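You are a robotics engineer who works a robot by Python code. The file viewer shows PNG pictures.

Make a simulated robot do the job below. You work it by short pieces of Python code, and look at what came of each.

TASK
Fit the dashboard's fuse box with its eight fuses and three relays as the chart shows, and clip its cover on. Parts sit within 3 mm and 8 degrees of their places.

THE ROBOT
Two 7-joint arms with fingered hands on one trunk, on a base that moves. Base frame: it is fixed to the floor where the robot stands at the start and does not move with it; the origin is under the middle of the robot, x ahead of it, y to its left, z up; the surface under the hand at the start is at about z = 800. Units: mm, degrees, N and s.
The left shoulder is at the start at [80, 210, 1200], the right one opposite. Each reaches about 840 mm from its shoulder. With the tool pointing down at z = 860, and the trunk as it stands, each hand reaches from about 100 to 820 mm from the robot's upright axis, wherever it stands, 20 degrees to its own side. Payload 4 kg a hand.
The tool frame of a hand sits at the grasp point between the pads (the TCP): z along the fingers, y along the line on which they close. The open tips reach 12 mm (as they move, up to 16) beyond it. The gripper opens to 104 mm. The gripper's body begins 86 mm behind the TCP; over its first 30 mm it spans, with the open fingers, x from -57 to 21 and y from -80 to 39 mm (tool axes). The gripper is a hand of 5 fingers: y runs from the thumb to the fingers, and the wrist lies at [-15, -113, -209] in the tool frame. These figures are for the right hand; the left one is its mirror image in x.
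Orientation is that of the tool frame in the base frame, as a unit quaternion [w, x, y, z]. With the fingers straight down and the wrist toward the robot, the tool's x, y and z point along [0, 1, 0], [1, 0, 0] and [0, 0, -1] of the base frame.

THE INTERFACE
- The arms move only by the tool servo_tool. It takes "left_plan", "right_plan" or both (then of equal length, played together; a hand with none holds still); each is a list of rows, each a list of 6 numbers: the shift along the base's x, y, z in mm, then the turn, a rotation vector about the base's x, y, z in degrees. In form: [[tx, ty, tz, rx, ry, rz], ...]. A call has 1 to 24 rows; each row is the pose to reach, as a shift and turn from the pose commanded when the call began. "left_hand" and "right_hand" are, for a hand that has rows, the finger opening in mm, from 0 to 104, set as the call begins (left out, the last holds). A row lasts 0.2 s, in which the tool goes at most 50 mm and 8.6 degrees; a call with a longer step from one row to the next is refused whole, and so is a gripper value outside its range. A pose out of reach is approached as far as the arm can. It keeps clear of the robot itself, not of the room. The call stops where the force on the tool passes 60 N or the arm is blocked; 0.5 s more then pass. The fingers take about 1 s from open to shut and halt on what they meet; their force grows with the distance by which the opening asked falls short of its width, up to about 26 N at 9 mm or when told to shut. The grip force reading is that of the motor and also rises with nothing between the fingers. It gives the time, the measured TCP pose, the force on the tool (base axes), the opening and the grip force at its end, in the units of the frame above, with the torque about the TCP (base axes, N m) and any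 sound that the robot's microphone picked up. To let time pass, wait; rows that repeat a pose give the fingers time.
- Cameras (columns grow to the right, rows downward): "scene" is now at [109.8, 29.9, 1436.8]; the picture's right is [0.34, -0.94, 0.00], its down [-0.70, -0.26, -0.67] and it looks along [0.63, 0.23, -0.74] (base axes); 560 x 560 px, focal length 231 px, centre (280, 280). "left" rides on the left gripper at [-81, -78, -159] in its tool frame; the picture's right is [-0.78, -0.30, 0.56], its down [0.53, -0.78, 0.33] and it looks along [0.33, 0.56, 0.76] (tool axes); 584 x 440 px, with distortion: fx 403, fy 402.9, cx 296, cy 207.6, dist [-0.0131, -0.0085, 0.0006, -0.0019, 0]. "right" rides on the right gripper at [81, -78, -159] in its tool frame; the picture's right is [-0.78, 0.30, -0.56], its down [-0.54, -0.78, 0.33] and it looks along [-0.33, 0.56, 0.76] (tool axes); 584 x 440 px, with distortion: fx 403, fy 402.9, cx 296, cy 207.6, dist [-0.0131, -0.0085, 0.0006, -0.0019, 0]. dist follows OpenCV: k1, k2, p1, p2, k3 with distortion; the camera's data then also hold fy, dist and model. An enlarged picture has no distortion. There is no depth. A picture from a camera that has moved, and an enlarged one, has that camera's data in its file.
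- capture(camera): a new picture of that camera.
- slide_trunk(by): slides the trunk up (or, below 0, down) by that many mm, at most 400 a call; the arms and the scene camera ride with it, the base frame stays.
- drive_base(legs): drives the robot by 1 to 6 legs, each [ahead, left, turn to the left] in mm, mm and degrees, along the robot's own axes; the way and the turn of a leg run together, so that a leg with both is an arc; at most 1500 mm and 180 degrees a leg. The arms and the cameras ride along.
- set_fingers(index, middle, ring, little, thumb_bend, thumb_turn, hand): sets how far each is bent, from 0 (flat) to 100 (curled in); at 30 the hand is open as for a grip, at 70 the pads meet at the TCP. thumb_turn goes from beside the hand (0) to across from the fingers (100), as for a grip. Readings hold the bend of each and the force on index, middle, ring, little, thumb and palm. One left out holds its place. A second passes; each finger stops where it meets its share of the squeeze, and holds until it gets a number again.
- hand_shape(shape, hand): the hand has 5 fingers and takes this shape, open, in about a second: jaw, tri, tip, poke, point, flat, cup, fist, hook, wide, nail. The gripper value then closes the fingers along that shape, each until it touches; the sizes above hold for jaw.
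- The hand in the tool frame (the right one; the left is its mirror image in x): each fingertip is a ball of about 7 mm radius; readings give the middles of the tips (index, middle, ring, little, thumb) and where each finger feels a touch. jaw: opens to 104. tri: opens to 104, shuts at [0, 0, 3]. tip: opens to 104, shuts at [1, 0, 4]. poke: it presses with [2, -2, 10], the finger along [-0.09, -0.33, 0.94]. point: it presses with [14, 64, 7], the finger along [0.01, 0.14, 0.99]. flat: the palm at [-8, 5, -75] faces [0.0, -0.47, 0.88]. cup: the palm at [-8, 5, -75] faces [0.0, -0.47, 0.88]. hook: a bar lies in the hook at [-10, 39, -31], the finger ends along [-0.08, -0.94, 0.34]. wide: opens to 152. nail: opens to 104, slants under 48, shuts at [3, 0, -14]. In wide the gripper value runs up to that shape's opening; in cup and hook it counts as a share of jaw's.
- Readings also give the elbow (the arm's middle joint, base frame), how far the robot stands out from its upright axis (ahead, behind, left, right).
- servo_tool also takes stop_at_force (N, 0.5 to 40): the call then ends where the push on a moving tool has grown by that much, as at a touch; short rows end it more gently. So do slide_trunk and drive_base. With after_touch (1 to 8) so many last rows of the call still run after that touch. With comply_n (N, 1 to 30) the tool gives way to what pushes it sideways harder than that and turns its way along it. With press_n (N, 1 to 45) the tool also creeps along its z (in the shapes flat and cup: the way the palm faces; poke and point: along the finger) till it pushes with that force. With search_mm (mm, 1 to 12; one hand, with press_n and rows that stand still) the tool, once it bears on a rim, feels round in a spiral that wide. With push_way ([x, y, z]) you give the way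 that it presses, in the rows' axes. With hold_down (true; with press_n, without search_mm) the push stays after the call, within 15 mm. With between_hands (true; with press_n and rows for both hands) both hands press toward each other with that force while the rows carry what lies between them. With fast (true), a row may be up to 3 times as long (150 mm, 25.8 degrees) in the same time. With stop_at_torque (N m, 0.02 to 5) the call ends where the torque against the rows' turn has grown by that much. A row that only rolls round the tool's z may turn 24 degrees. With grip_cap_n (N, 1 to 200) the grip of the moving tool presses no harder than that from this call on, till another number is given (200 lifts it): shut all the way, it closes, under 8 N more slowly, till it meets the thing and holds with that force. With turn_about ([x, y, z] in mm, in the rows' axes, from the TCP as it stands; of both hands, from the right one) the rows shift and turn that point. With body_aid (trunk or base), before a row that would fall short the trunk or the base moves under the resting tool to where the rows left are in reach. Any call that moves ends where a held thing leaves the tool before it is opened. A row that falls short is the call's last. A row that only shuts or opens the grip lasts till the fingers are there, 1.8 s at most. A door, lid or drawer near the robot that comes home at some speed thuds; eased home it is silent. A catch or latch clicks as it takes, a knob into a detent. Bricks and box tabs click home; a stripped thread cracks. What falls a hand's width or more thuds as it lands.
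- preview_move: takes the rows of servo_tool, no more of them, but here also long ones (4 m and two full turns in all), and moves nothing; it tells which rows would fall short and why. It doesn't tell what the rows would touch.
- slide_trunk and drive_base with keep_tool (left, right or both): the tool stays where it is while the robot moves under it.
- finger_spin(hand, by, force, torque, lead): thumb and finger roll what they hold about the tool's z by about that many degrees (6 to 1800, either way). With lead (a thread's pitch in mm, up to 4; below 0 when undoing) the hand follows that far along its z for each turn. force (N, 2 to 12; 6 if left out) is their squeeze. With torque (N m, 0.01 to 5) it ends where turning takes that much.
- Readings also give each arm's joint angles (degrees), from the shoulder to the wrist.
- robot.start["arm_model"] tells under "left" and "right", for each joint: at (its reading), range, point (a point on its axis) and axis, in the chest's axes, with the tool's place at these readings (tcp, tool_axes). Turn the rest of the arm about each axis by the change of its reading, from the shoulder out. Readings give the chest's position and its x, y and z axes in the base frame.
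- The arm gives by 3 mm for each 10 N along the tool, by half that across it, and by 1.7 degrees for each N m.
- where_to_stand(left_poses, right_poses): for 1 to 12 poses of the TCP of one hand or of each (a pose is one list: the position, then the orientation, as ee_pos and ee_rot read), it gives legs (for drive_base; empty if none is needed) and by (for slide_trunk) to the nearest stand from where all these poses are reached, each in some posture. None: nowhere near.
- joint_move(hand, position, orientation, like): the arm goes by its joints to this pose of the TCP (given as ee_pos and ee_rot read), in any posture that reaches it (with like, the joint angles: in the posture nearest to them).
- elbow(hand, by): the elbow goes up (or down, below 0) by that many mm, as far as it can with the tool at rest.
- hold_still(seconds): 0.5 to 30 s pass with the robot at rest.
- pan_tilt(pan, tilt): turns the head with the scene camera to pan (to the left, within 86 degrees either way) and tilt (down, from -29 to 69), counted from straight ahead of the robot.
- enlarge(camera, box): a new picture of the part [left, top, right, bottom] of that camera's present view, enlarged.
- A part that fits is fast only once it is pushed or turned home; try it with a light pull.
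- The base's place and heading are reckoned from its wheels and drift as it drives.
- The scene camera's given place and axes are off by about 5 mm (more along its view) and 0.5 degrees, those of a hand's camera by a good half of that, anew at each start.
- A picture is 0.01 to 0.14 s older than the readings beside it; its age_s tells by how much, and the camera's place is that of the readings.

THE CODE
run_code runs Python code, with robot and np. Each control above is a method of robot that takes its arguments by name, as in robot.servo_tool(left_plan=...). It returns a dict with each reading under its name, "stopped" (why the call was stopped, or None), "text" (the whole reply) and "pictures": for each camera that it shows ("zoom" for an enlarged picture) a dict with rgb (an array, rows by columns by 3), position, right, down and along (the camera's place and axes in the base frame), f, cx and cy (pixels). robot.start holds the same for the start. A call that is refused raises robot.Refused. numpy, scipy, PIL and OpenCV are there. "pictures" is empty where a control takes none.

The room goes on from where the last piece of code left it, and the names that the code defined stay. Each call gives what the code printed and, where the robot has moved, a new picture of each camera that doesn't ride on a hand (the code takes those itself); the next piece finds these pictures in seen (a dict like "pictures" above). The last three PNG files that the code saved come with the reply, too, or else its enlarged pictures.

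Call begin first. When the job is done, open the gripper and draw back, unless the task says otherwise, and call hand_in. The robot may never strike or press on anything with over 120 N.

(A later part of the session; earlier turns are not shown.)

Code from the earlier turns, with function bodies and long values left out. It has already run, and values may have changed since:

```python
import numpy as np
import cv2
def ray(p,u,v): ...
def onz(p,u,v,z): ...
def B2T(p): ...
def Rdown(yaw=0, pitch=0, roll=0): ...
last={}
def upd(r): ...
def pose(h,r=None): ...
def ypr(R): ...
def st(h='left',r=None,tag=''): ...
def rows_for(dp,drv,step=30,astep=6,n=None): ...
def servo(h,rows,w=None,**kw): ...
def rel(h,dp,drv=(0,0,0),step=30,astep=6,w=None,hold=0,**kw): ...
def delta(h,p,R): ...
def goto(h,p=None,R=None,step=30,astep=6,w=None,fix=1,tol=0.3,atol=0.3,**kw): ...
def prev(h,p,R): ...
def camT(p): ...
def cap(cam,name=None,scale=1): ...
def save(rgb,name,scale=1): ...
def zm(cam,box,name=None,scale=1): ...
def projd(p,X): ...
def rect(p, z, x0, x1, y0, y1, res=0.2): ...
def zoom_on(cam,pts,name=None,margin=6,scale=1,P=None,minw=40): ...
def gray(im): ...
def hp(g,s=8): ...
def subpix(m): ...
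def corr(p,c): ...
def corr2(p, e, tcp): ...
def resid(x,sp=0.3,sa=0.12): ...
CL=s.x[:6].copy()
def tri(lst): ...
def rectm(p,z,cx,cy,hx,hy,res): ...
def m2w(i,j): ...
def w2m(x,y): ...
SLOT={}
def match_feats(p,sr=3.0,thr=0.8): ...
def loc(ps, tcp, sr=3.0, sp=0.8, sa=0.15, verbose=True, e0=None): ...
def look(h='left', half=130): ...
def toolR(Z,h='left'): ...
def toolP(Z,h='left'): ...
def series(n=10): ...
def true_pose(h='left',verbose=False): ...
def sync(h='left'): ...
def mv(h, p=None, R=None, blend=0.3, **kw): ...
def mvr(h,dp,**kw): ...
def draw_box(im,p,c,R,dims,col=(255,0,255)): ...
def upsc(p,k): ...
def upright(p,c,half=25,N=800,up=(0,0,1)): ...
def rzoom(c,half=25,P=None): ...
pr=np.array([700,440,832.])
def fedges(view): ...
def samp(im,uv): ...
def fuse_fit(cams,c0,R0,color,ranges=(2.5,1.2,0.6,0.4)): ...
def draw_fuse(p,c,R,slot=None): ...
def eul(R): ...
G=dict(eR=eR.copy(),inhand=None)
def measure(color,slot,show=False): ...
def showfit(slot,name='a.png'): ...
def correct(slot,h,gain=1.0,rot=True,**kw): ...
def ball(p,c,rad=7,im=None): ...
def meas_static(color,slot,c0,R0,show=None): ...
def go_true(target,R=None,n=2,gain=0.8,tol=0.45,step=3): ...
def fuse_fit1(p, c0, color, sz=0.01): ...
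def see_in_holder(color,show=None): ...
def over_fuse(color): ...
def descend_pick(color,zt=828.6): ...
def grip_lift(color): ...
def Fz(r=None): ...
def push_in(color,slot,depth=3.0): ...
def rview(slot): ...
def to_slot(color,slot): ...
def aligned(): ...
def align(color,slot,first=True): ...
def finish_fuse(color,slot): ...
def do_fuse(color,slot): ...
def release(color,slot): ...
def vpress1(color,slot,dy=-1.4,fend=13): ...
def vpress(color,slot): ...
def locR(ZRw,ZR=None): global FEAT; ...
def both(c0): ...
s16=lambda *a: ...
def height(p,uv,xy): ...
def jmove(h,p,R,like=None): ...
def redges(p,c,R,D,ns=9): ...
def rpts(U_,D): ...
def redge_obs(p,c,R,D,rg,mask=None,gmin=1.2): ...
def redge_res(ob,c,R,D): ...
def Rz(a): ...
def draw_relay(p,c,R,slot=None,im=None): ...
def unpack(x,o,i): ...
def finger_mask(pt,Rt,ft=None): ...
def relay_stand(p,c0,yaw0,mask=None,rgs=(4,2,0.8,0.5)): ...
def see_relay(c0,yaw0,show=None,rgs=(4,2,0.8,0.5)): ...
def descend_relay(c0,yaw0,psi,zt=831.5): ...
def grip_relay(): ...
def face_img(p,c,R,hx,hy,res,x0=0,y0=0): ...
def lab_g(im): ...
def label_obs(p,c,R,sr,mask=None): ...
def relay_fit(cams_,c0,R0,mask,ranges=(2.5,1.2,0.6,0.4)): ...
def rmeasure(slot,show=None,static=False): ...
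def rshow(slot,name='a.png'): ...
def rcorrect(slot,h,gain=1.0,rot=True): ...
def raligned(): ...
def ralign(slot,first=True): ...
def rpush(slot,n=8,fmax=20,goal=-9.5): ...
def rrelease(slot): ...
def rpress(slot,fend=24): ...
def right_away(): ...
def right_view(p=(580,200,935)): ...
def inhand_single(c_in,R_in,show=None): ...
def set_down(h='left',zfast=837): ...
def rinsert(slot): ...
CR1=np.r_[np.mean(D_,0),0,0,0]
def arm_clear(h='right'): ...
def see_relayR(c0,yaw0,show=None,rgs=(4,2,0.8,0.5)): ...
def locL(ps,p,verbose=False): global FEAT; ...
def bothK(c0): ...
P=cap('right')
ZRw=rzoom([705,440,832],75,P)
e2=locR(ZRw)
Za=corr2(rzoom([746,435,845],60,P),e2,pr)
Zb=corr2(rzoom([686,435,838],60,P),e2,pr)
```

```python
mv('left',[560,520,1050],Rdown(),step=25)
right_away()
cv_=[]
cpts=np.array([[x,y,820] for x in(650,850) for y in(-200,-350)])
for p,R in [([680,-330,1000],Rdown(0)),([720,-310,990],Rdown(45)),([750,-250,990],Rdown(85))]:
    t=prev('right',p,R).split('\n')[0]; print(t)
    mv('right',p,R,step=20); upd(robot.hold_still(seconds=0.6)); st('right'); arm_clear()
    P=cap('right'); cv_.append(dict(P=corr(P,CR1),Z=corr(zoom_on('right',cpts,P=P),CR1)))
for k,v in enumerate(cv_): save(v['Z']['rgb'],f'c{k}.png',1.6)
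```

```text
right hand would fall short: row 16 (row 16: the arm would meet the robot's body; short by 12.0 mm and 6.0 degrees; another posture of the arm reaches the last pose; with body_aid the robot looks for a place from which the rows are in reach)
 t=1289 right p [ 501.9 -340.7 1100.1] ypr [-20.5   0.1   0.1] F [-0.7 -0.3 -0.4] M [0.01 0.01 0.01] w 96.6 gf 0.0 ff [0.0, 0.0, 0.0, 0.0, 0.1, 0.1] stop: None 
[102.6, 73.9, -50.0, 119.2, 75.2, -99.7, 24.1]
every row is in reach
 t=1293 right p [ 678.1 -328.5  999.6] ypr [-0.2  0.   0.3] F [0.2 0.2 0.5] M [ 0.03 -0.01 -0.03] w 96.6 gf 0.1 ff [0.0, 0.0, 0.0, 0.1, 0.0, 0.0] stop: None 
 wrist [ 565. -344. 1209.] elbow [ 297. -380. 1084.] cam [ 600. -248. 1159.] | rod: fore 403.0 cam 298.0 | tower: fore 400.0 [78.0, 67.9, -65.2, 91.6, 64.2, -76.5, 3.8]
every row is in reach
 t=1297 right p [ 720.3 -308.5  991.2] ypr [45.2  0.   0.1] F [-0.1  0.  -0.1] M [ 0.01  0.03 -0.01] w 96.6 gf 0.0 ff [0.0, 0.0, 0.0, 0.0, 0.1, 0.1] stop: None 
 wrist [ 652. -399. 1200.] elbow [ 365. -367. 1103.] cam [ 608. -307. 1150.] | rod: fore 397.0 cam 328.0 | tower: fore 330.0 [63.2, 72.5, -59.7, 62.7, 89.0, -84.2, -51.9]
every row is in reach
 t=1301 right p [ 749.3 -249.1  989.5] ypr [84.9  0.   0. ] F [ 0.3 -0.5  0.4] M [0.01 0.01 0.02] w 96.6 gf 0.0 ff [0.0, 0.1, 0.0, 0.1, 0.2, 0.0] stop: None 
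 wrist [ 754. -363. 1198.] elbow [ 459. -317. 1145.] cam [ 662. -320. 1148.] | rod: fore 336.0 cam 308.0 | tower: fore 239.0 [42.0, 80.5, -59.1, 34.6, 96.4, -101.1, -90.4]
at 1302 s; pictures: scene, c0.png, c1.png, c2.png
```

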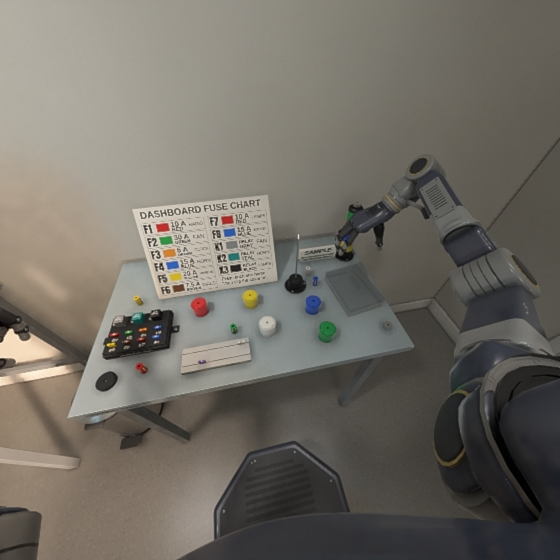

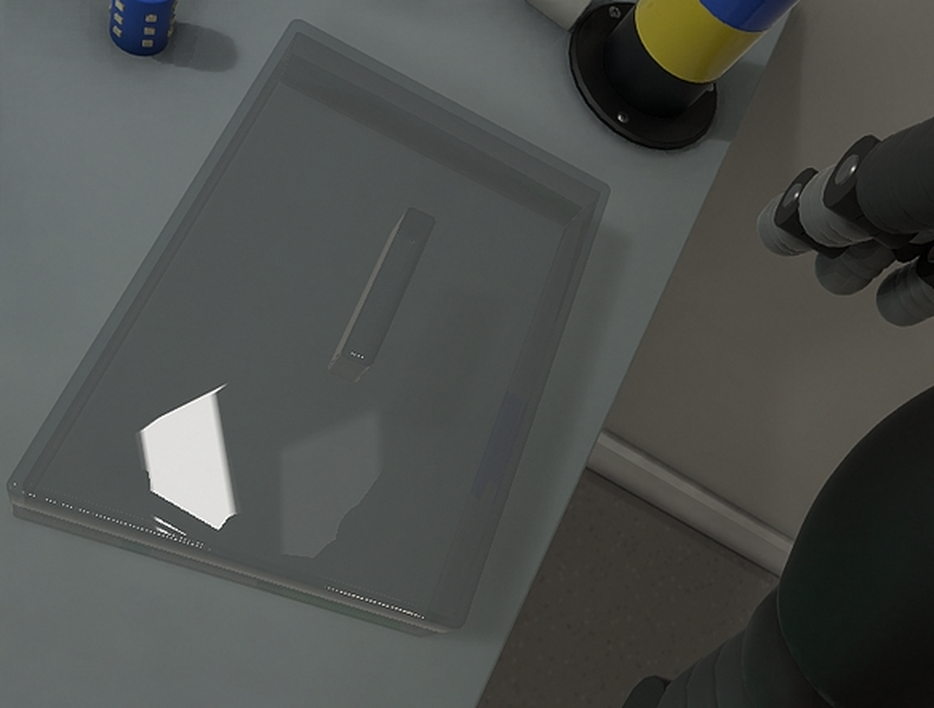

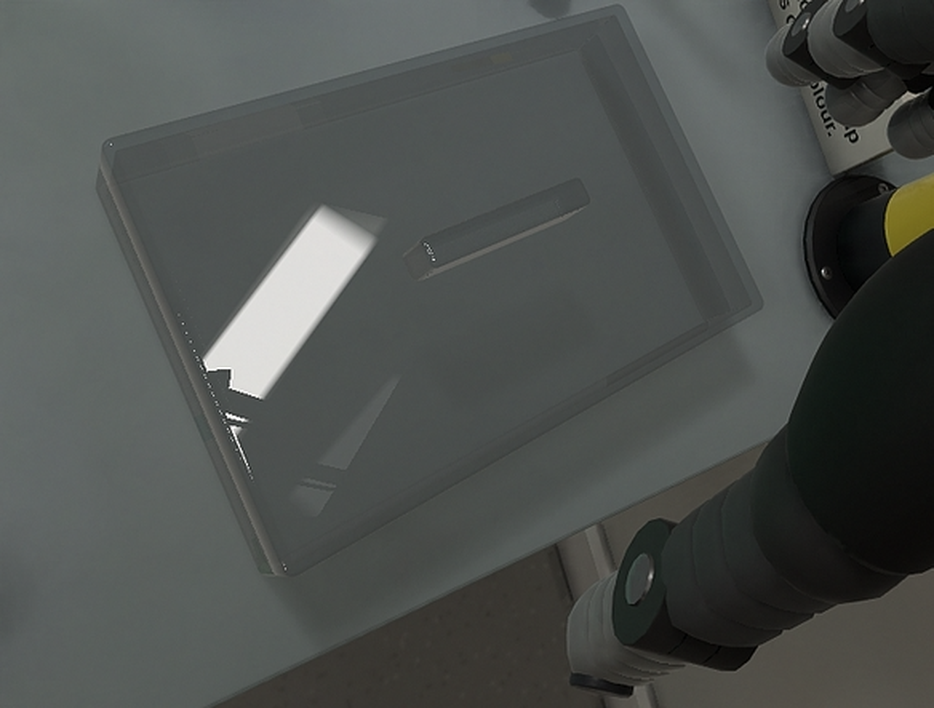

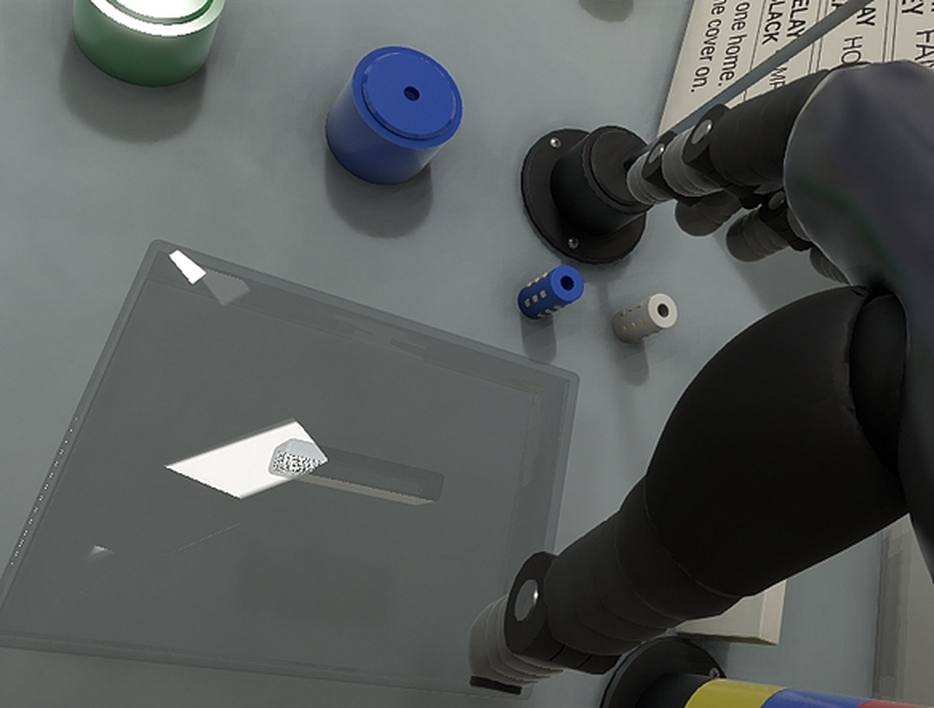

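```python
for i,c in enumerate(cv_):
    save(c['Z']['rgb'],f'c{i}.png',1.6)
    print(c['Z']['position'].round(1), c['Z']['rgb'].shape, c['Z']['f'])
```

```text
[ 598.8 -252.  1161.1] (443, 584, 3) 608.8
[ 609.5 -309.4 1150.1] (443, 584, 3) 626.1
[ 664.  -320.4 1148.8] (443, 584, 3) 504.4
at 1302 s; pictures: c0.png, c1.png, c2.png
```

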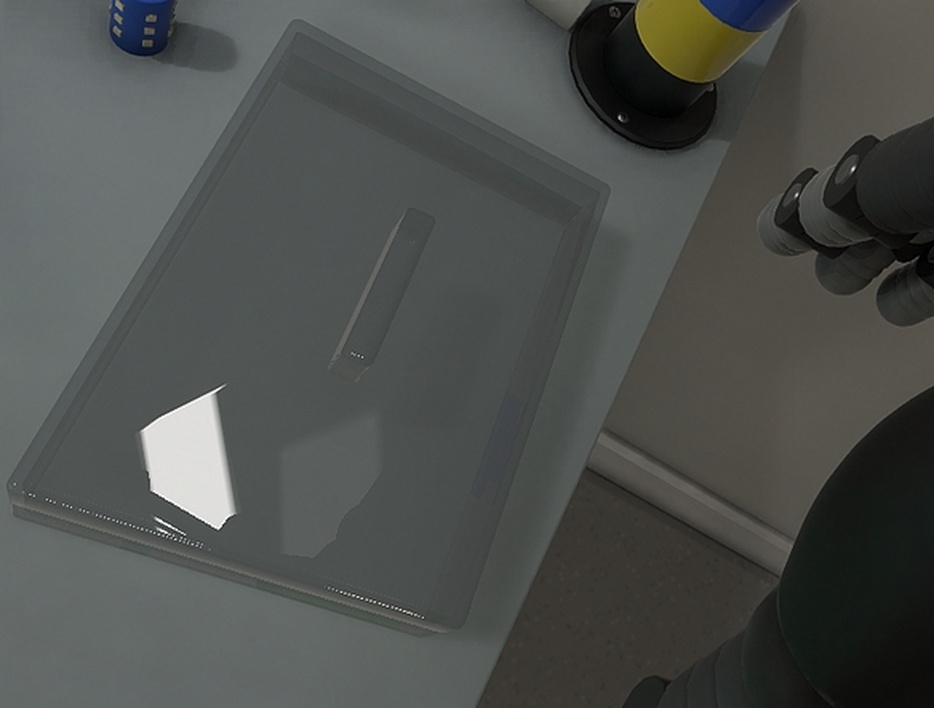

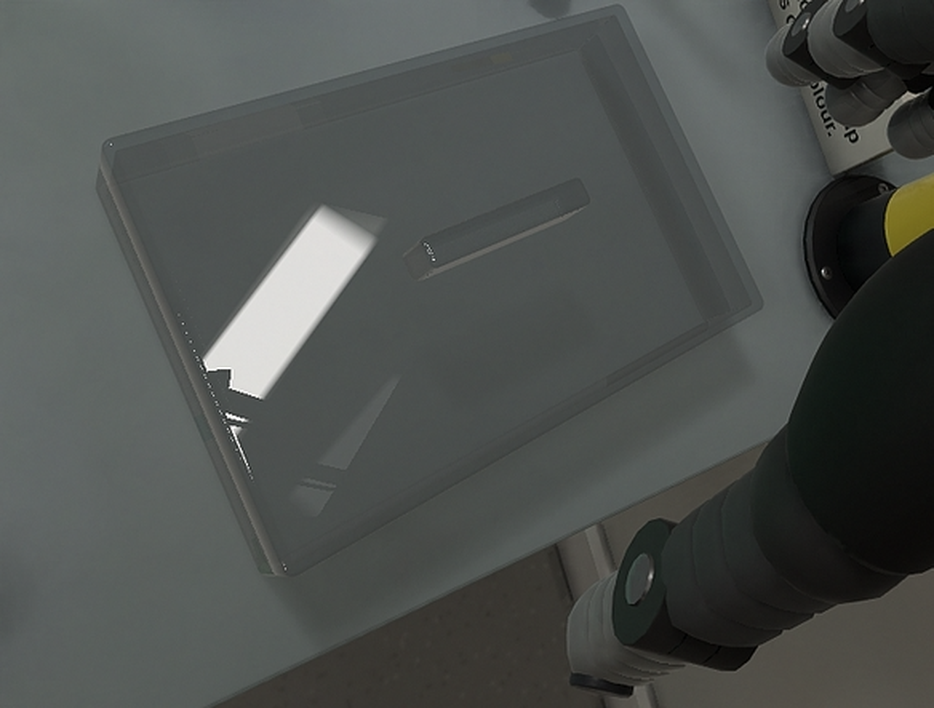

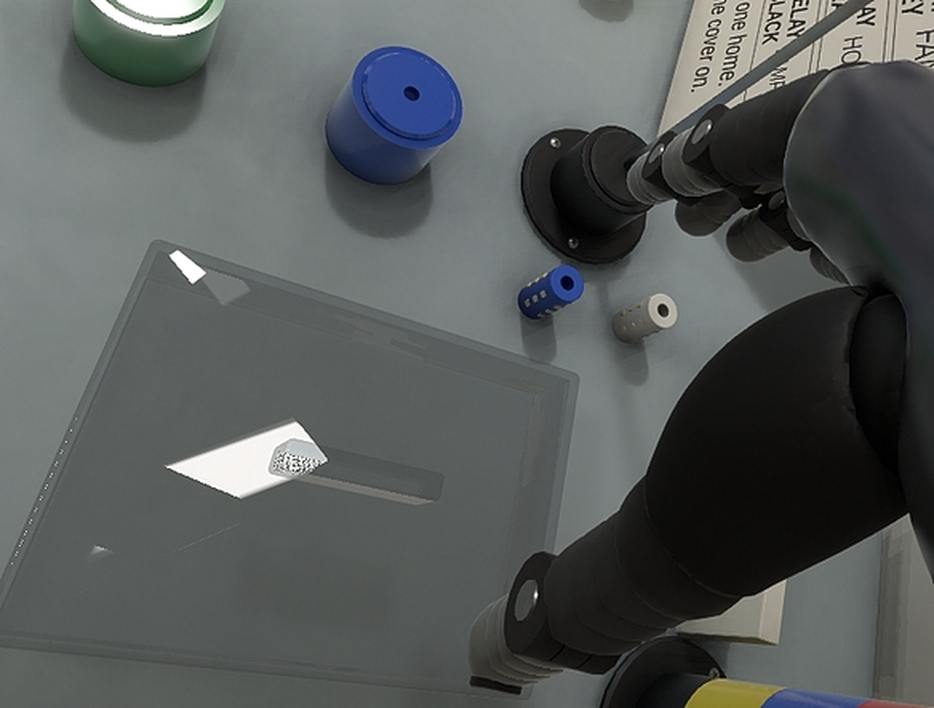

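```python
Z0,Z1,Z2=[c['Z'] for c in cv_]
cs={'FL':[(Z0,s16(294,18)),(Z1,s16(622,3)),(Z2,s16(579,375))],
'FR':[(Z0,s16(611,185)),(Z1,s16(765,305))],
'NR':[(Z0,s16(455,633)),(Z1,s16(283,577))],
'NL':[(Z0,s16(6,485)),(Z1,s16(103,139)),(Z2,s16(155,239))],
'ribFL':[(Z0,s16(409,208)),(Z1,s16(580,177)),(Z2,s16(443,474))],
'ribFR':[(Z0,s16(436,214)),(Z1,s16(591,204)),(Z2,s16(440,499))],
'ribNL':[(Z0,s16(338,352)),(Z1,s16(421,241))],
'ribNR':[(Z0,s16(366,361)),(Z1,s16(436,268))]}
cp={}
for k,l in cs.items():
    X,e=tri(l); cp[k]=X; print(k,X.round(1),e)
print(np.linalg.norm(cp['FL']-cp['NL']),np.linalg.norm(cp['FR']-cp['NR']),np.linalg.norm(cp['FL']-cp['FR']),np.linalg.norm(cp['NL']-cp['NR']))
d=cp['FL']-cp['NL']+cp['FR']-cp['NR']; print(np.degrees(np.arctan2(d[1],d[0])))
print(np.mean([cp[k] for k in ['FL','FR','NR','NL']],0), np.mean([cp[k] for k in ['ribFL','ribFR','ribNR','ribNL']],0))
```

```text
FL [ 812.1 -188.5  847.2] [1.12 1.07 2.18]
FR [ 828.2 -311.3  849.6] [0.83 0.83]
NR [ 656.7 -333.9  846.6] [0.1 0.1]
NL [ 641.7 -211.2  847.4] [1.25 0.91 1.99]
ribFL [ 760.1 -254.4  870.1] [1.06 0.83 1.89]
ribFR [ 762.6 -262.7  869.2] [2.27 0.54 1.77]
ribNL [ 710.5 -259.9  861.3] [0.46 0.46]
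ribNR [ 713.5 -268.3  858.4] [0.44 0.44]
171.90394433255653 172.99712457519513 123.83275035153613 123.5563501244013
7.54545605358542
[ 734.65358174 -261.23455268  847.71644869] [ 736.68084666 -261.29879693  864.76057847]
at 1302 s; pictures: none, as the robot has not moved
```

```python
upd(robot.pan_tilt(pan=-35,tilt=42))
S=cap('scene')
print(S['position'].round(1))
Zs=zoom_on('scene',[[640,-340,800],[640,-190,800],[830,-340,870],[830,-180,870]],'s0.png',scale=1.6,P=S)
print(Zs['rgb'].shape,Zs['f'])
save(S['rgb'],'s1.png',1.5)
print(CR1, CL)
```

```text
[ 275.8   51.8 1449.9]
(560, 560, 3) 1638.0
[2.46147265 1.86426941 0.         0.         0.         0.        ] [ 0.00000223  0.91494342 -1.56808098 -0.00917605 -0.18085454 -0.03004511]
at 1306 s; pictures: scene, s0.png, s1.png
```

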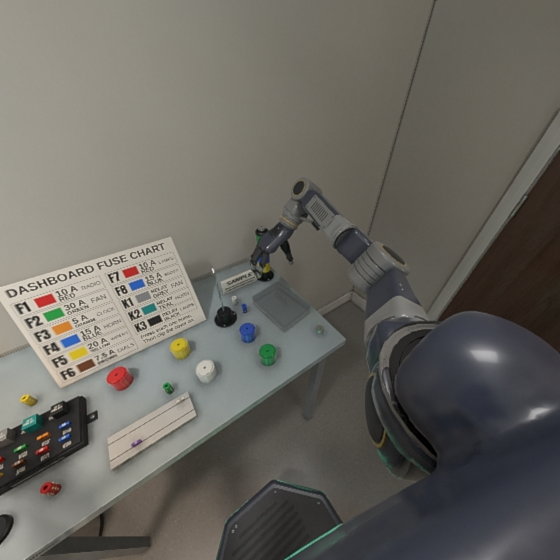

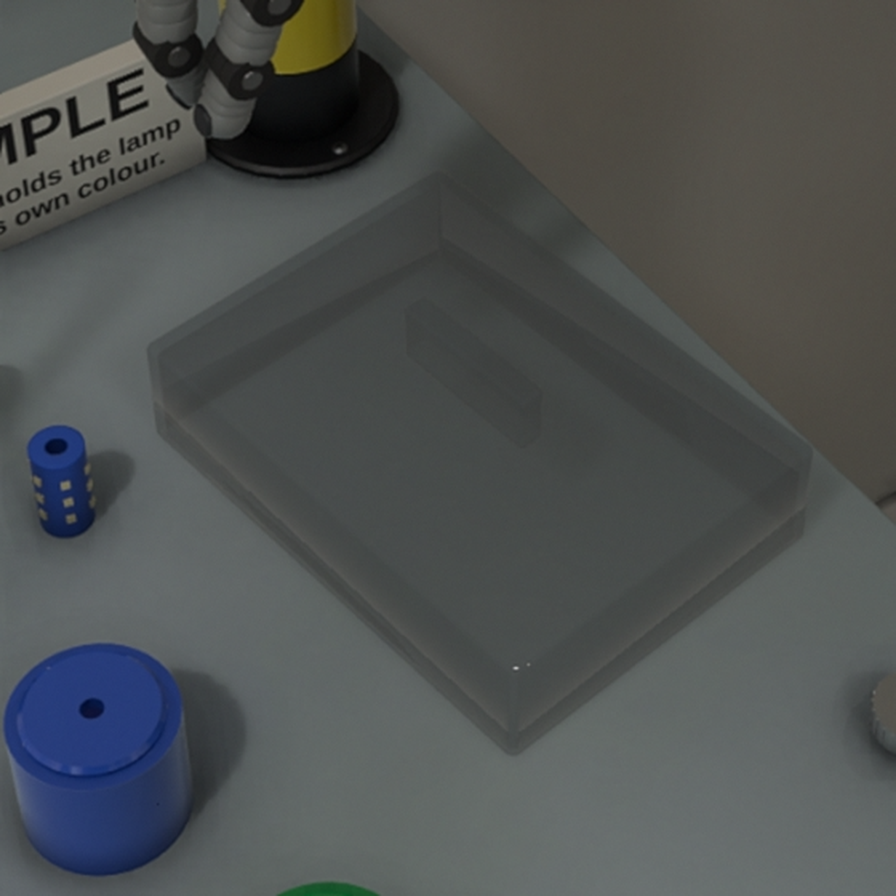

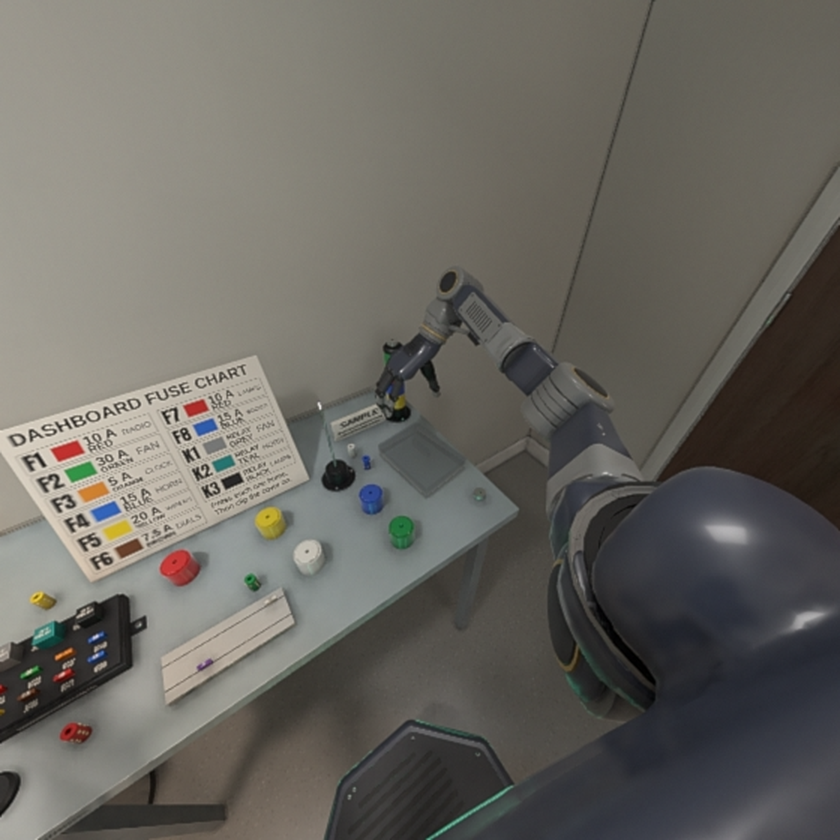

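```python
def height2(p,top,bot,z0=800):
    B=onz(p,*bot,z0); d=ray(p,*top); o=p['position']
    # closest point on vertical through B
    t=((B-o)[:2]@d[:2])/(d[:2]@d[:2]); return B, (o+t*d)
for n,t,b in [('FL',(148,347),(156,432)),('NL',(514,665),(514,754)),('NR',(812,448),(804,538))]:
    B,Tt=height2(Zs,s16(*t),s16(*b)); print(n,B.round(1),Tt.round(1))
B,Tt=height2(Zs,s16(408,308),s16(408,350),845); print(B.round(1),Tt.round(1))
B,Tt=height2(Zs,s16(528,404),s16(528,447),845); print(B.round(1),Tt.round(1))
for z in [842,845,848]:
    q=[onz(Zs,*s16(*u),z) for u in [(148,347),(441,172),(812,448),(514,665)]]
    print(z,np.round(q,1).tolist(),[round(np.linalg.norm(q[i]-q[i-1]),1) for i in range(4)],np.mean(q,0).round(1))
for z in [842,845,848]:
  for Z,us in [(Z0,[(294,18),(611,185),(455,633),(6,485)]),(Z1,[(622,3),(765,305),(283,577),(103,139)])]:
    q=[onz(Z,*s16(*u),z) for u in us]
    print(z,[round(np.linalg.norm(q[i]-q[i-1]),1) for i in range(4)],np.mean(q,0).round(1))
```

```text
FL [ 813.2 -196.2  800. ] [ 812.9 -196.7  840.5]
NL [ 642.3 -220.2  800. ] [ 642.6 -219.7  842.9]
NR [ 656.7 -343.8  800. ] [ 657.6 -342.9  842.7]
[ 760.9 -262.4  845. ] [ 760.8 -262.6  864. ]
[ 705.9 -269.9  845. ] [ 706.1 -269.6  864.4]
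842 [[811.6, -196.1, 842.0], [827.1, -320.1, 842.0], [658.0, -343.3, 842.0], [643.2, -220.1, 842.0]] [np.float64(170.1), np.float64(125.0), np.float64(170.6), np.float64(124.1)] [ 735.  -269.9  842. ]
845 [[809.0, -194.9, 845.0], [824.4, -318.3, 845.0], [656.1, -341.4, 845.0], [641.4, -218.8, 845.0]] [np.float64(169.3), np.float64(124.4), np.float64(169.8), np.float64(123.5)] [ 732.7 -268.3  845. ]
848 [[806.3, -193.7, 848.0], [821.6, -316.5, 848.0], [654.3, -339.4, 848.0], [639.6, -217.4, 848.0]] [np.float64(168.4), np.float64(123.7), np.float64(169.0), np.float64(122.9)] [ 730.5 -266.8  848. ]
842 [np.float64(174.8), np.float64(127.5), np.float64(178.8), np.float64(126.2)] [ 738.1 -261.   842. ]
842 [np.float64(175.6), np.float64(127.0), np.float64(176.7), np.float64(126.6)] [ 737.2 -259.9  842. ]
845 [np.float64(173.1), np.float64(126.3), np.float64(177.1), np.float64(125.0)] [ 736.8 -261.   845. ]
845 [np.float64(173.9), np.float64(125.8), np.float64(174.9), np.float64(125.4)] [ 736.  -260.4  845. ]
848 [np.float64(171.5), np.float64(125.1), np.float64(175.5), np.float64(123.8)] [ 735.5 -260.9  848. ]
848 [np.float64(172.1), np.float64(124.6), np.float64(173.2), np.float64(124.2)] [ 734.7 -260.8  848. ]
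at 1306 s; pictures: none, as the robot has not moved
```

```python
sync('right')
for z in [940,856]:
    print(prev('right',[736,-261,z],Rdown(97.5)))
am=robot.start['arm_model']['right']
print(am if not isinstance(am,dict) else {k:(v if k!='joints' else [j['range'] for j in v]) for k,v in am.items()})
```

```text
every row is in reach
right fingertips at the last pose, as now bent (base frame): [[751.0, 21.0, 938.0], [766.0, 29.0, 938.0], [781.0, 37.0, 941.0], [796.0, 40.0, 959.0], [806.0, -83.0, 940.0]]
every row is in reach
right fingertips at the last pose, as now bent (base frame): [[751.0, 21.0, 854.0], [766.0, 29.0, 854.0], [781.0, 37.0, 857.0], [796.0, 40.0, 875.0], [806.0, -83.0, 856.0]]
{'at': [-2.2, 66.27, -44.29, 75.94, 19.15, -98.16, 44.68], 'range': [[-107.0, 107.0], [-66.0, 124.0], [-147.0, 147.0], [2.0, 147.0], [-164.0, 164.0], [-115.0, 115.0], [-172.0, 172.0]], 'point': [[76.8, -211.9, 70.0], [77.0, -211.8, 0.0], [159.4, -208.6, -36.0], [346.6, -215.2, -133.2], [375.6, -145.7, -70.4], [472.3, -3.9, 39.8], [514.6, -3.7, -16.0]], 'axis': [[0.0025, 0.0015, -1.0], [0.0383, -0.9993, -0.0014], [0.9158, 0.0357, -0.4001], [0.3067, -0.7054, 0.639], [0.4741, 0.6954, 0.5401], [0.5605, -0.7114, 0.424], [0.6049, 0.0019, -0.7963]], 'slides': [False, False, False, False, False, False, False], 'tcp': [586.5, 11.6, -169.0], 'tool_axes': [[-0.0008, 1.0, 0.0018], [1.0, 0.0008, 0.0038], [0.0038, 0.0018, -1.0]]}
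at 1309 s; pictures: scene
```

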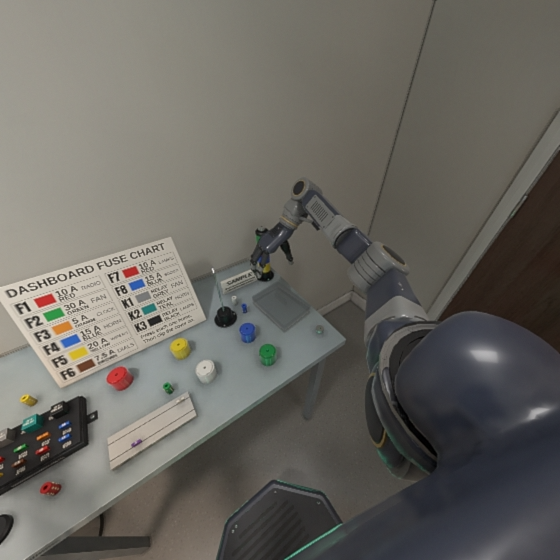

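```python
upd(robot.hand_shape(shape='tri',hand='right'))
sync('right')
r=mv('right',[736,-261,930],Rdown(97.5),w=34,step=15,astep=4,hold=2)
st('right')
print([k for k in last.keys() if k.startswith('right')])
p,R=pose('right')
for k in last:
    if k.startswith('right') and 'tip' in k: print(k, ((np.array([B2T(x) for x in last[k]])-p)@R).round(1))
P=corr(cap('right'),CR1); save(P['rgb'],'r0.png',1.6)
```

```text
t=1314 right p [ 737.2 -261.8  931.4] ypr [97.8  0.1  0. ] F [-0.5 -0.4  0.8] M [-0.04 -0.01 -0.02] w 32.7 gf 0.0 ff [0.0, 0.1, 0.0, 0.1, 0.1, 0.0] stop: None 
['right_ee_pos', 'right_ee_rot', 'right_force', 'right_moment', 'right_gripper_width', 'right_finger_force', 'right_shape', 'right_bend', 'right_finger forces', 'right_fingertips', 'right_joint angles', 'right_elbow', 'right_mean force', "right joints allow a turn about the tool's z of", 'right hand out of reach, approached as far as the arm can', 'right_touch']
right_fingertips [[678.8 376.1 926. ]
 [693.3 385.4 928.2]
 [720.5 365.4 987. ]
 [731.  369.7 994.2]
 [702.  341.9 929.1]]
at 1314 s; pictures: scene, r0.png
```

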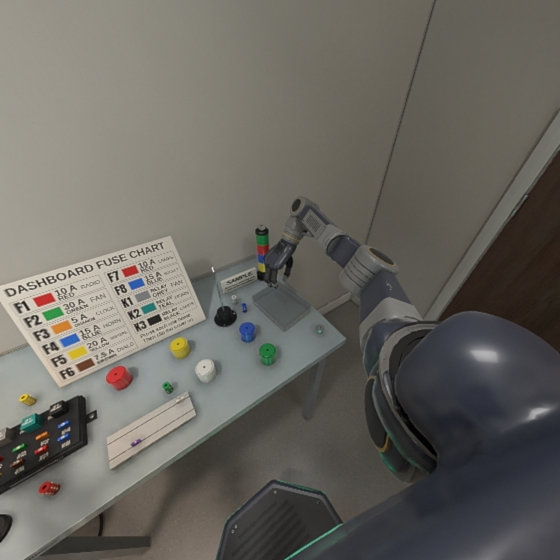

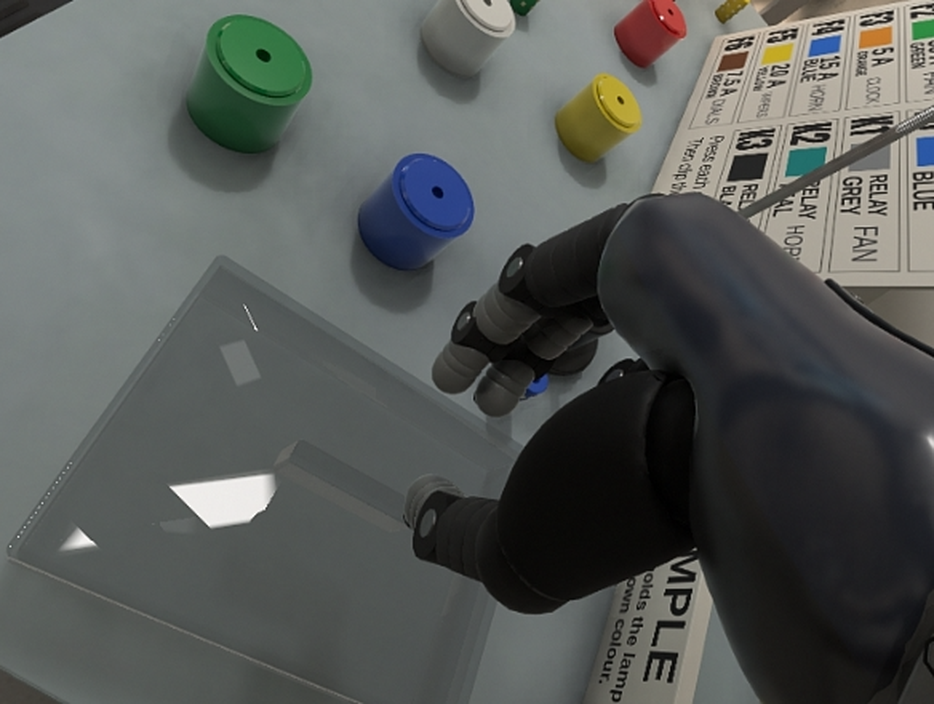

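```python
print(last['right_fingertips'])
def draw_cover(p,c,R,im=None,col=(255,0,255)):
    # c = centre of the top plate's upper face
    im=p['rgb'].copy() if im is None else im
    draw_box(im,p,c+R@np.array([0,0,-21.5]),R,(174,126,43),col)
    draw_box(im,p,c+R@np.array([0,0,10]),R,(56,10,20),col)
    return im
Z=corr(zm('right',[0,130,340,440]),CR1)
def ups(p,s):
    q=dict(p); q['rgb']=cv2.resize(p['rgb'],None,fx=s,fy=s,interpolation=cv2.INTER_CUBIC)
    for k in ['f','cx','cy','fy']:
        if k in p: q[k]=p[k]*s
    return q
def enh(rgb,lo=55,hi=135): return np.clip((rgb.astype(float)-lo)*255/(hi-lo),0,255).astype(np.uint8)
Zu=ups(Z,1.8); Zu['rgb']=enh(Zu['rgb'])
save(Zu['rgb'],'r0.png')
cc=np.array([737,-260.5,843.]); Rc_=Rz(7.5) if np.shape(Rz(7.5))==(3,3) else None
save(draw_cover(Zu,cc,Rc_),'r1.png')
Z3=Zu
```

```text
[[7.9, 20.3, 5.0], [-9.2, 22.6, 2.8], [-25.3, -7.2, -56.0], [-36.6, -7.8, -63.2], [1.4, -20.5, 1.9]]
at 1314 s; pictures: r0.png, r1.png
```

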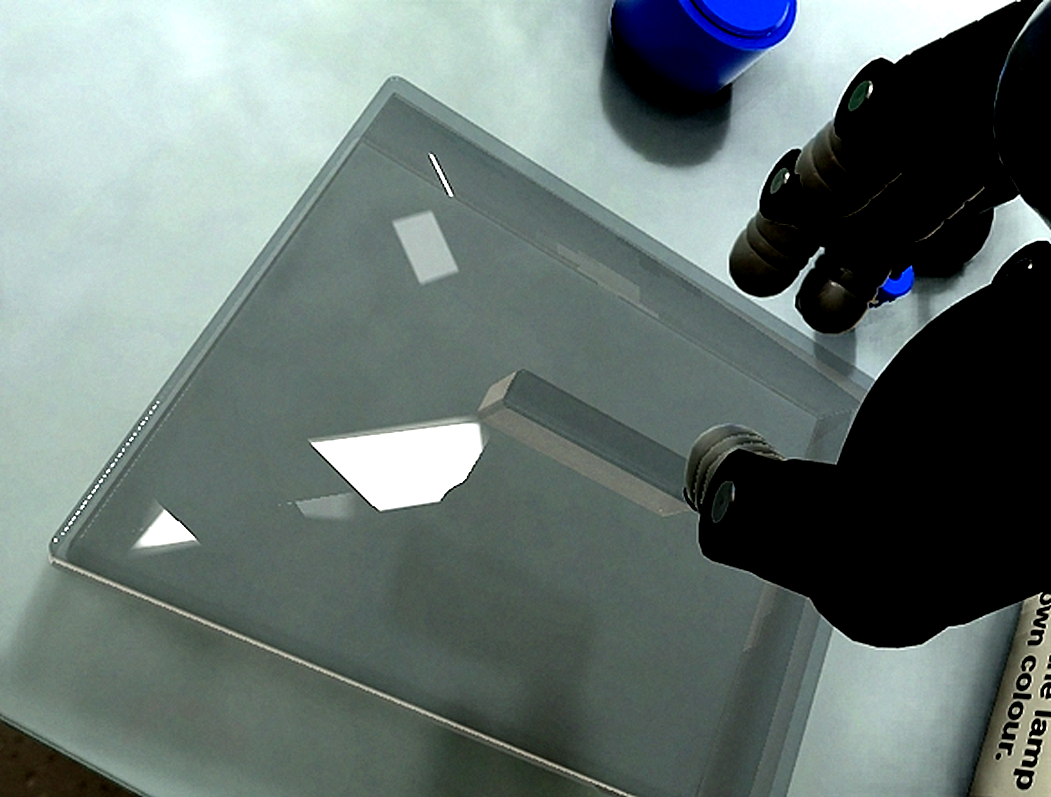

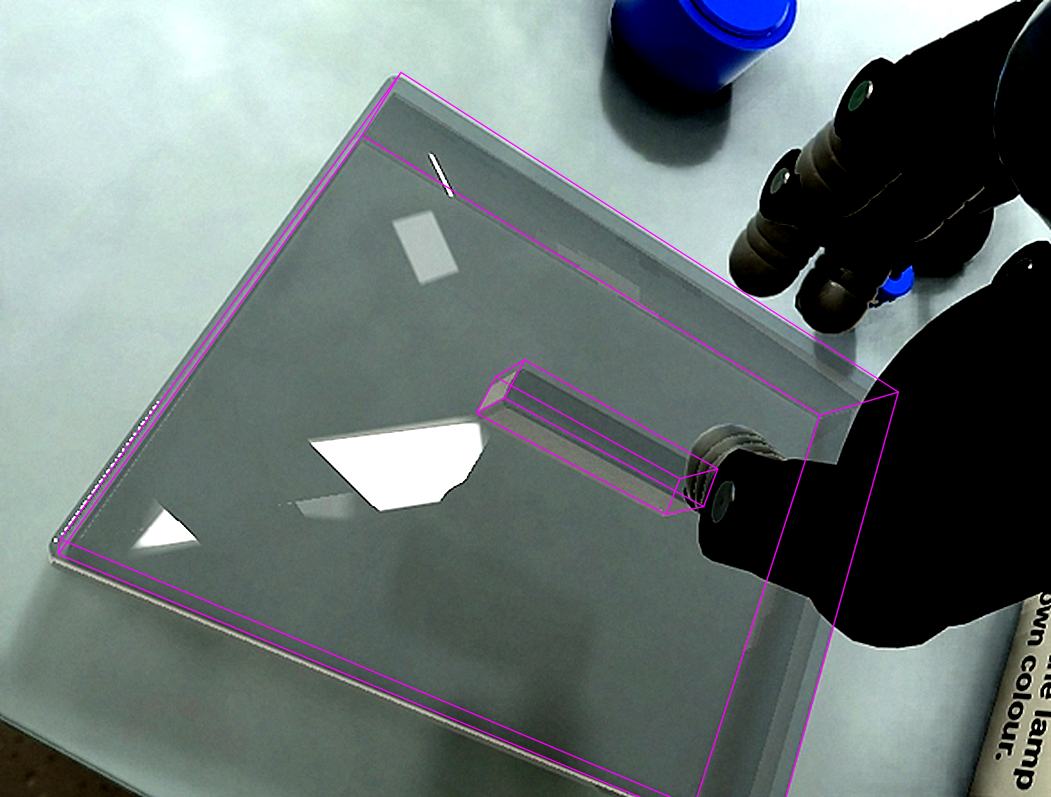

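```python
r=mv('right',[736,-262,880],Rdown(97.5),step=12,hold=1)
st('right')
r=mv('right',[736,-262,857.5],Rdown(97.5),step=4,stop_at_force=4)
st('right')
Z=corr(zm('right',[100,130,420,420]),CR1)
Zu=ups(Z,1.8); Zu['rgb']=enh(Zu['rgb'],20,135)
save(draw_cover(Zu,np.array([736,-262,843.]),Rz(7.5)),'r1.png')
Zs=zoom_on('scene',[[640,-340,800],[640,-190,800],[830,-340,870],[830,-180,870]],'s0.png',scale=1.6)
```

```text
t=1315 right p [ 738.  -261.5  878.8] ypr [97.7  0.1  0. ] F [-0.3  0.4  1. ] M [-0.03 -0.01 -0.02] w 32.4 gf 0.1 ff [0.1, 0.1, 0.1, 0.0, 0.0, 0.0] stop: None 
 t=1317 right p [ 736.2 -261.9  858.5] ypr [97.3 -0.1 -0.1] F [-0.  -0.4 -0.5] M [-0.02 -0.   -0.01] w 32.4 gf 0.0 ff [0.0, 0.0, 0.0, 0.0, 0.1, 0.0] stop: None
at 1317 s; pictures: scene, r1.png, s0.png
```

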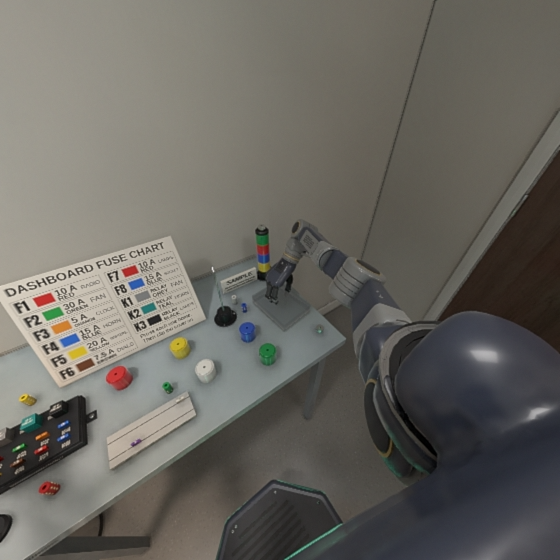

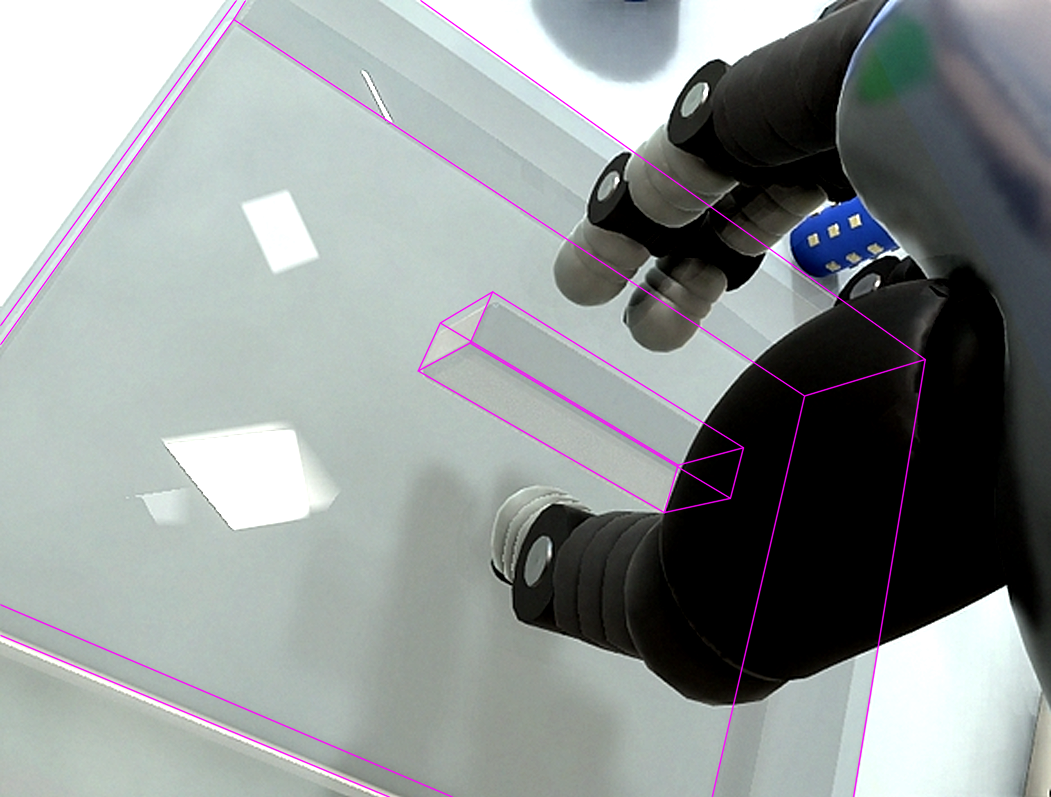

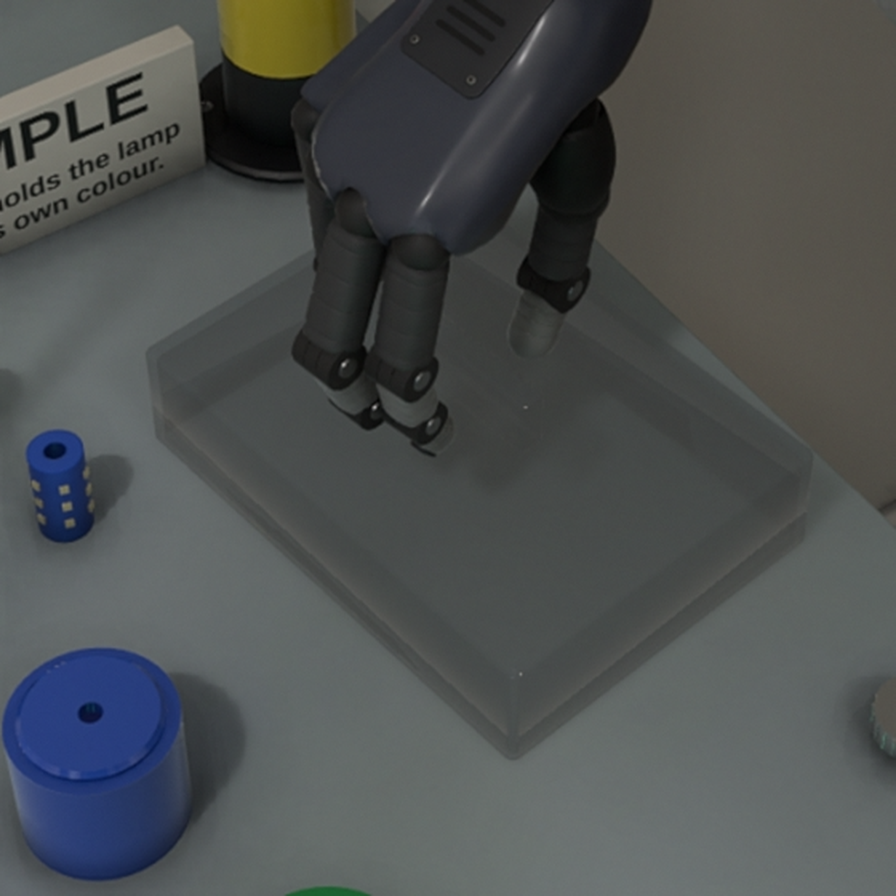

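```python
r=mv('right',[736,-262,856.5],Rdown(97.5),step=2,stop_at_force=3)
st('right')
r=servo('right',[[0]*6]*3,w=0,grip_cap_n=6); st('right'); print(last['right_fingertips'])
r=servo('right',[[0]*6]*3,w=0,grip_cap_n=16); st('right'); print(last['right_fingertips'], last.get('right_touch'))
Z=corr(zm('right',[60,110,460,440]),CR1)
Zu=ups(Z,1.8); Zu['rgb']=enh(Zu['rgb'],20,150)
save(draw_cover(Zu,np.array([736,-262,843.]),Rz(7.5)),'r1.png')
```

```text
t=1317 right p [ 736.4 -261.8  856.9] ypr [97.4 -0.1 -0.1] F [1.3 0.7 0.1] M [ 0.02  0.   -0.02] w 32.4 gf 0.1 ff [0.1, 0.0, 0.1, 0.0, 0.1, 0.0] stop: None 
 t=1319 right p [ 736.3 -261.8  856.9] ypr [97.4 -0.1 -0. ] F [-0.6 -0.6 -1.2] M [-0.03 -0.02 -0.04] w 5.0 gf 6.0 ff [3.7, 2.5, 0.0, 0.0, 6.4, 0.0] stop: None 
[[9.2, 7.6, 4.4], [-8.7, 7.9, 3.5], [-25.4, -6.9, -59.0], [-35.9, -8.4, -65.2], [-0.7, -12.5, 2.9]]
 t=1320 right p [ 736.3 -261.7  856.6] ypr [97.4 -0.1 -0. ] F [ 0.2  0.8 -0.6] M [ 0.04  0.03 -0.01] w 4.6 gf 16.1 ff [7.8, 6.6, 0.1, 0.1, 14.3, 0.1] stop: None 
[[8.2, 7.4, 4.3], [-7.6, 8.2, 3.9], [-25.4, -5.4, -62.7], [-36.5, -5.4, -70.3], [-0.1, -11.8, 2.7]] [[8.6, 3.3, 4.5], [-7.7, 3.0, 4.0], None, None, [-0.2, -7.1, 2.7]]
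at 1320 s; pictures: scene, r1.png
```

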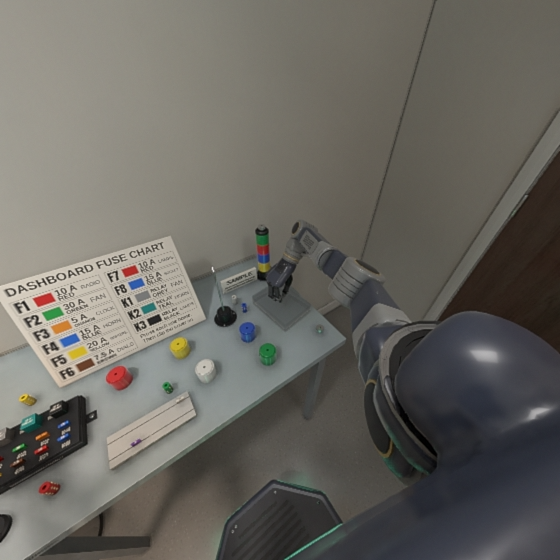

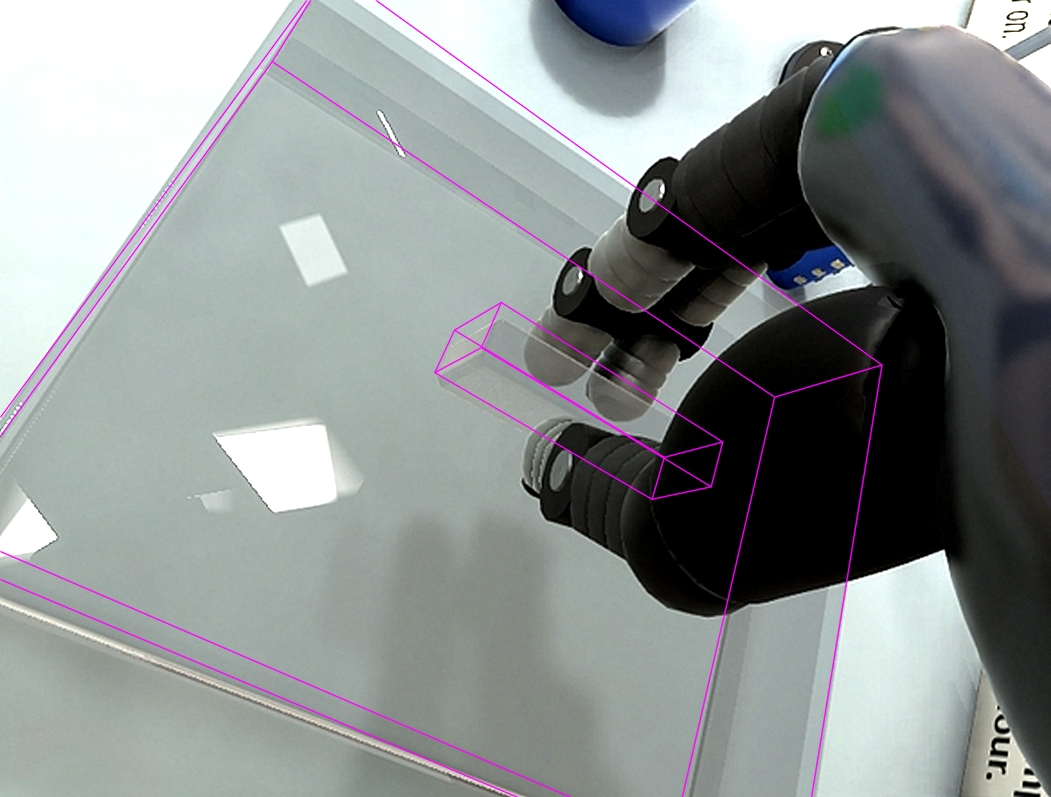

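```python
sync('right')
r=mv('right',[736,-262,880],Rdown(97.5),step=5); st('right')
r=mv('right',[736,-262,960],Rdown(97.5),step=12,hold=2); st('right'); print(last['right_fingertips'], last.get('right_touch'), last.get('right_mean force'))
p,R=pose('right')
Z=corr(cap('right'),CR1)
Zu=ups(Z,1.8); Zu['rgb']=enh(Zu['rgb'],20,150)
# cover frame in the tool frame (nominal)
Rct=Rdown(97.5).T@Rz(7.5); cct=np.array([0,-2,13.8])
save(draw_cover(Zu,p+R@cct,R@Rct),'r1.png')
Zs=zoom_on('scene',[[640,-340,900],[640,-190,900],[830,-340,970],[830,-180,970]],'s0.png',scale=1.6)
```

```text
t=1322 right p [ 735.7 -261.5  879.5] ypr [97.4 -0.1 -0. ] F [0.6 0.5 0.3] M [ 0.01 -0.    0.02] w 3.8 gf 15.3 ff [7.8, 6.9, 0.1, 0.0, 14.7, 0.1] stop: None 
 t=1323 right p [ 736.7 -262.8  959.4] ypr [97.4 -0.1 -0. ] F [ 0.3 -0.3 -1.2] M [ 0.01 -0.01  0.04] w 3.8 gf 16.0 ff [7.9, 6.8, 0.0, 0.0, 14.7, 0.0] stop: None 
[[8.2, 7.4, 4.3], [-7.6, 8.2, 3.9], [-24.5, -5.0, -65.1], [-36.9, -5.4, -70.3], [-0.1, -11.8, 2.7]] [[8.5, 3.4, 3.9], [-7.9, 2.9, 2.6], None, None, [-0.2, -7.3, 3.2]] [0.33, -0.34, -1.08]
at 1323 s; pictures: scene, r1.png, s0.png
```

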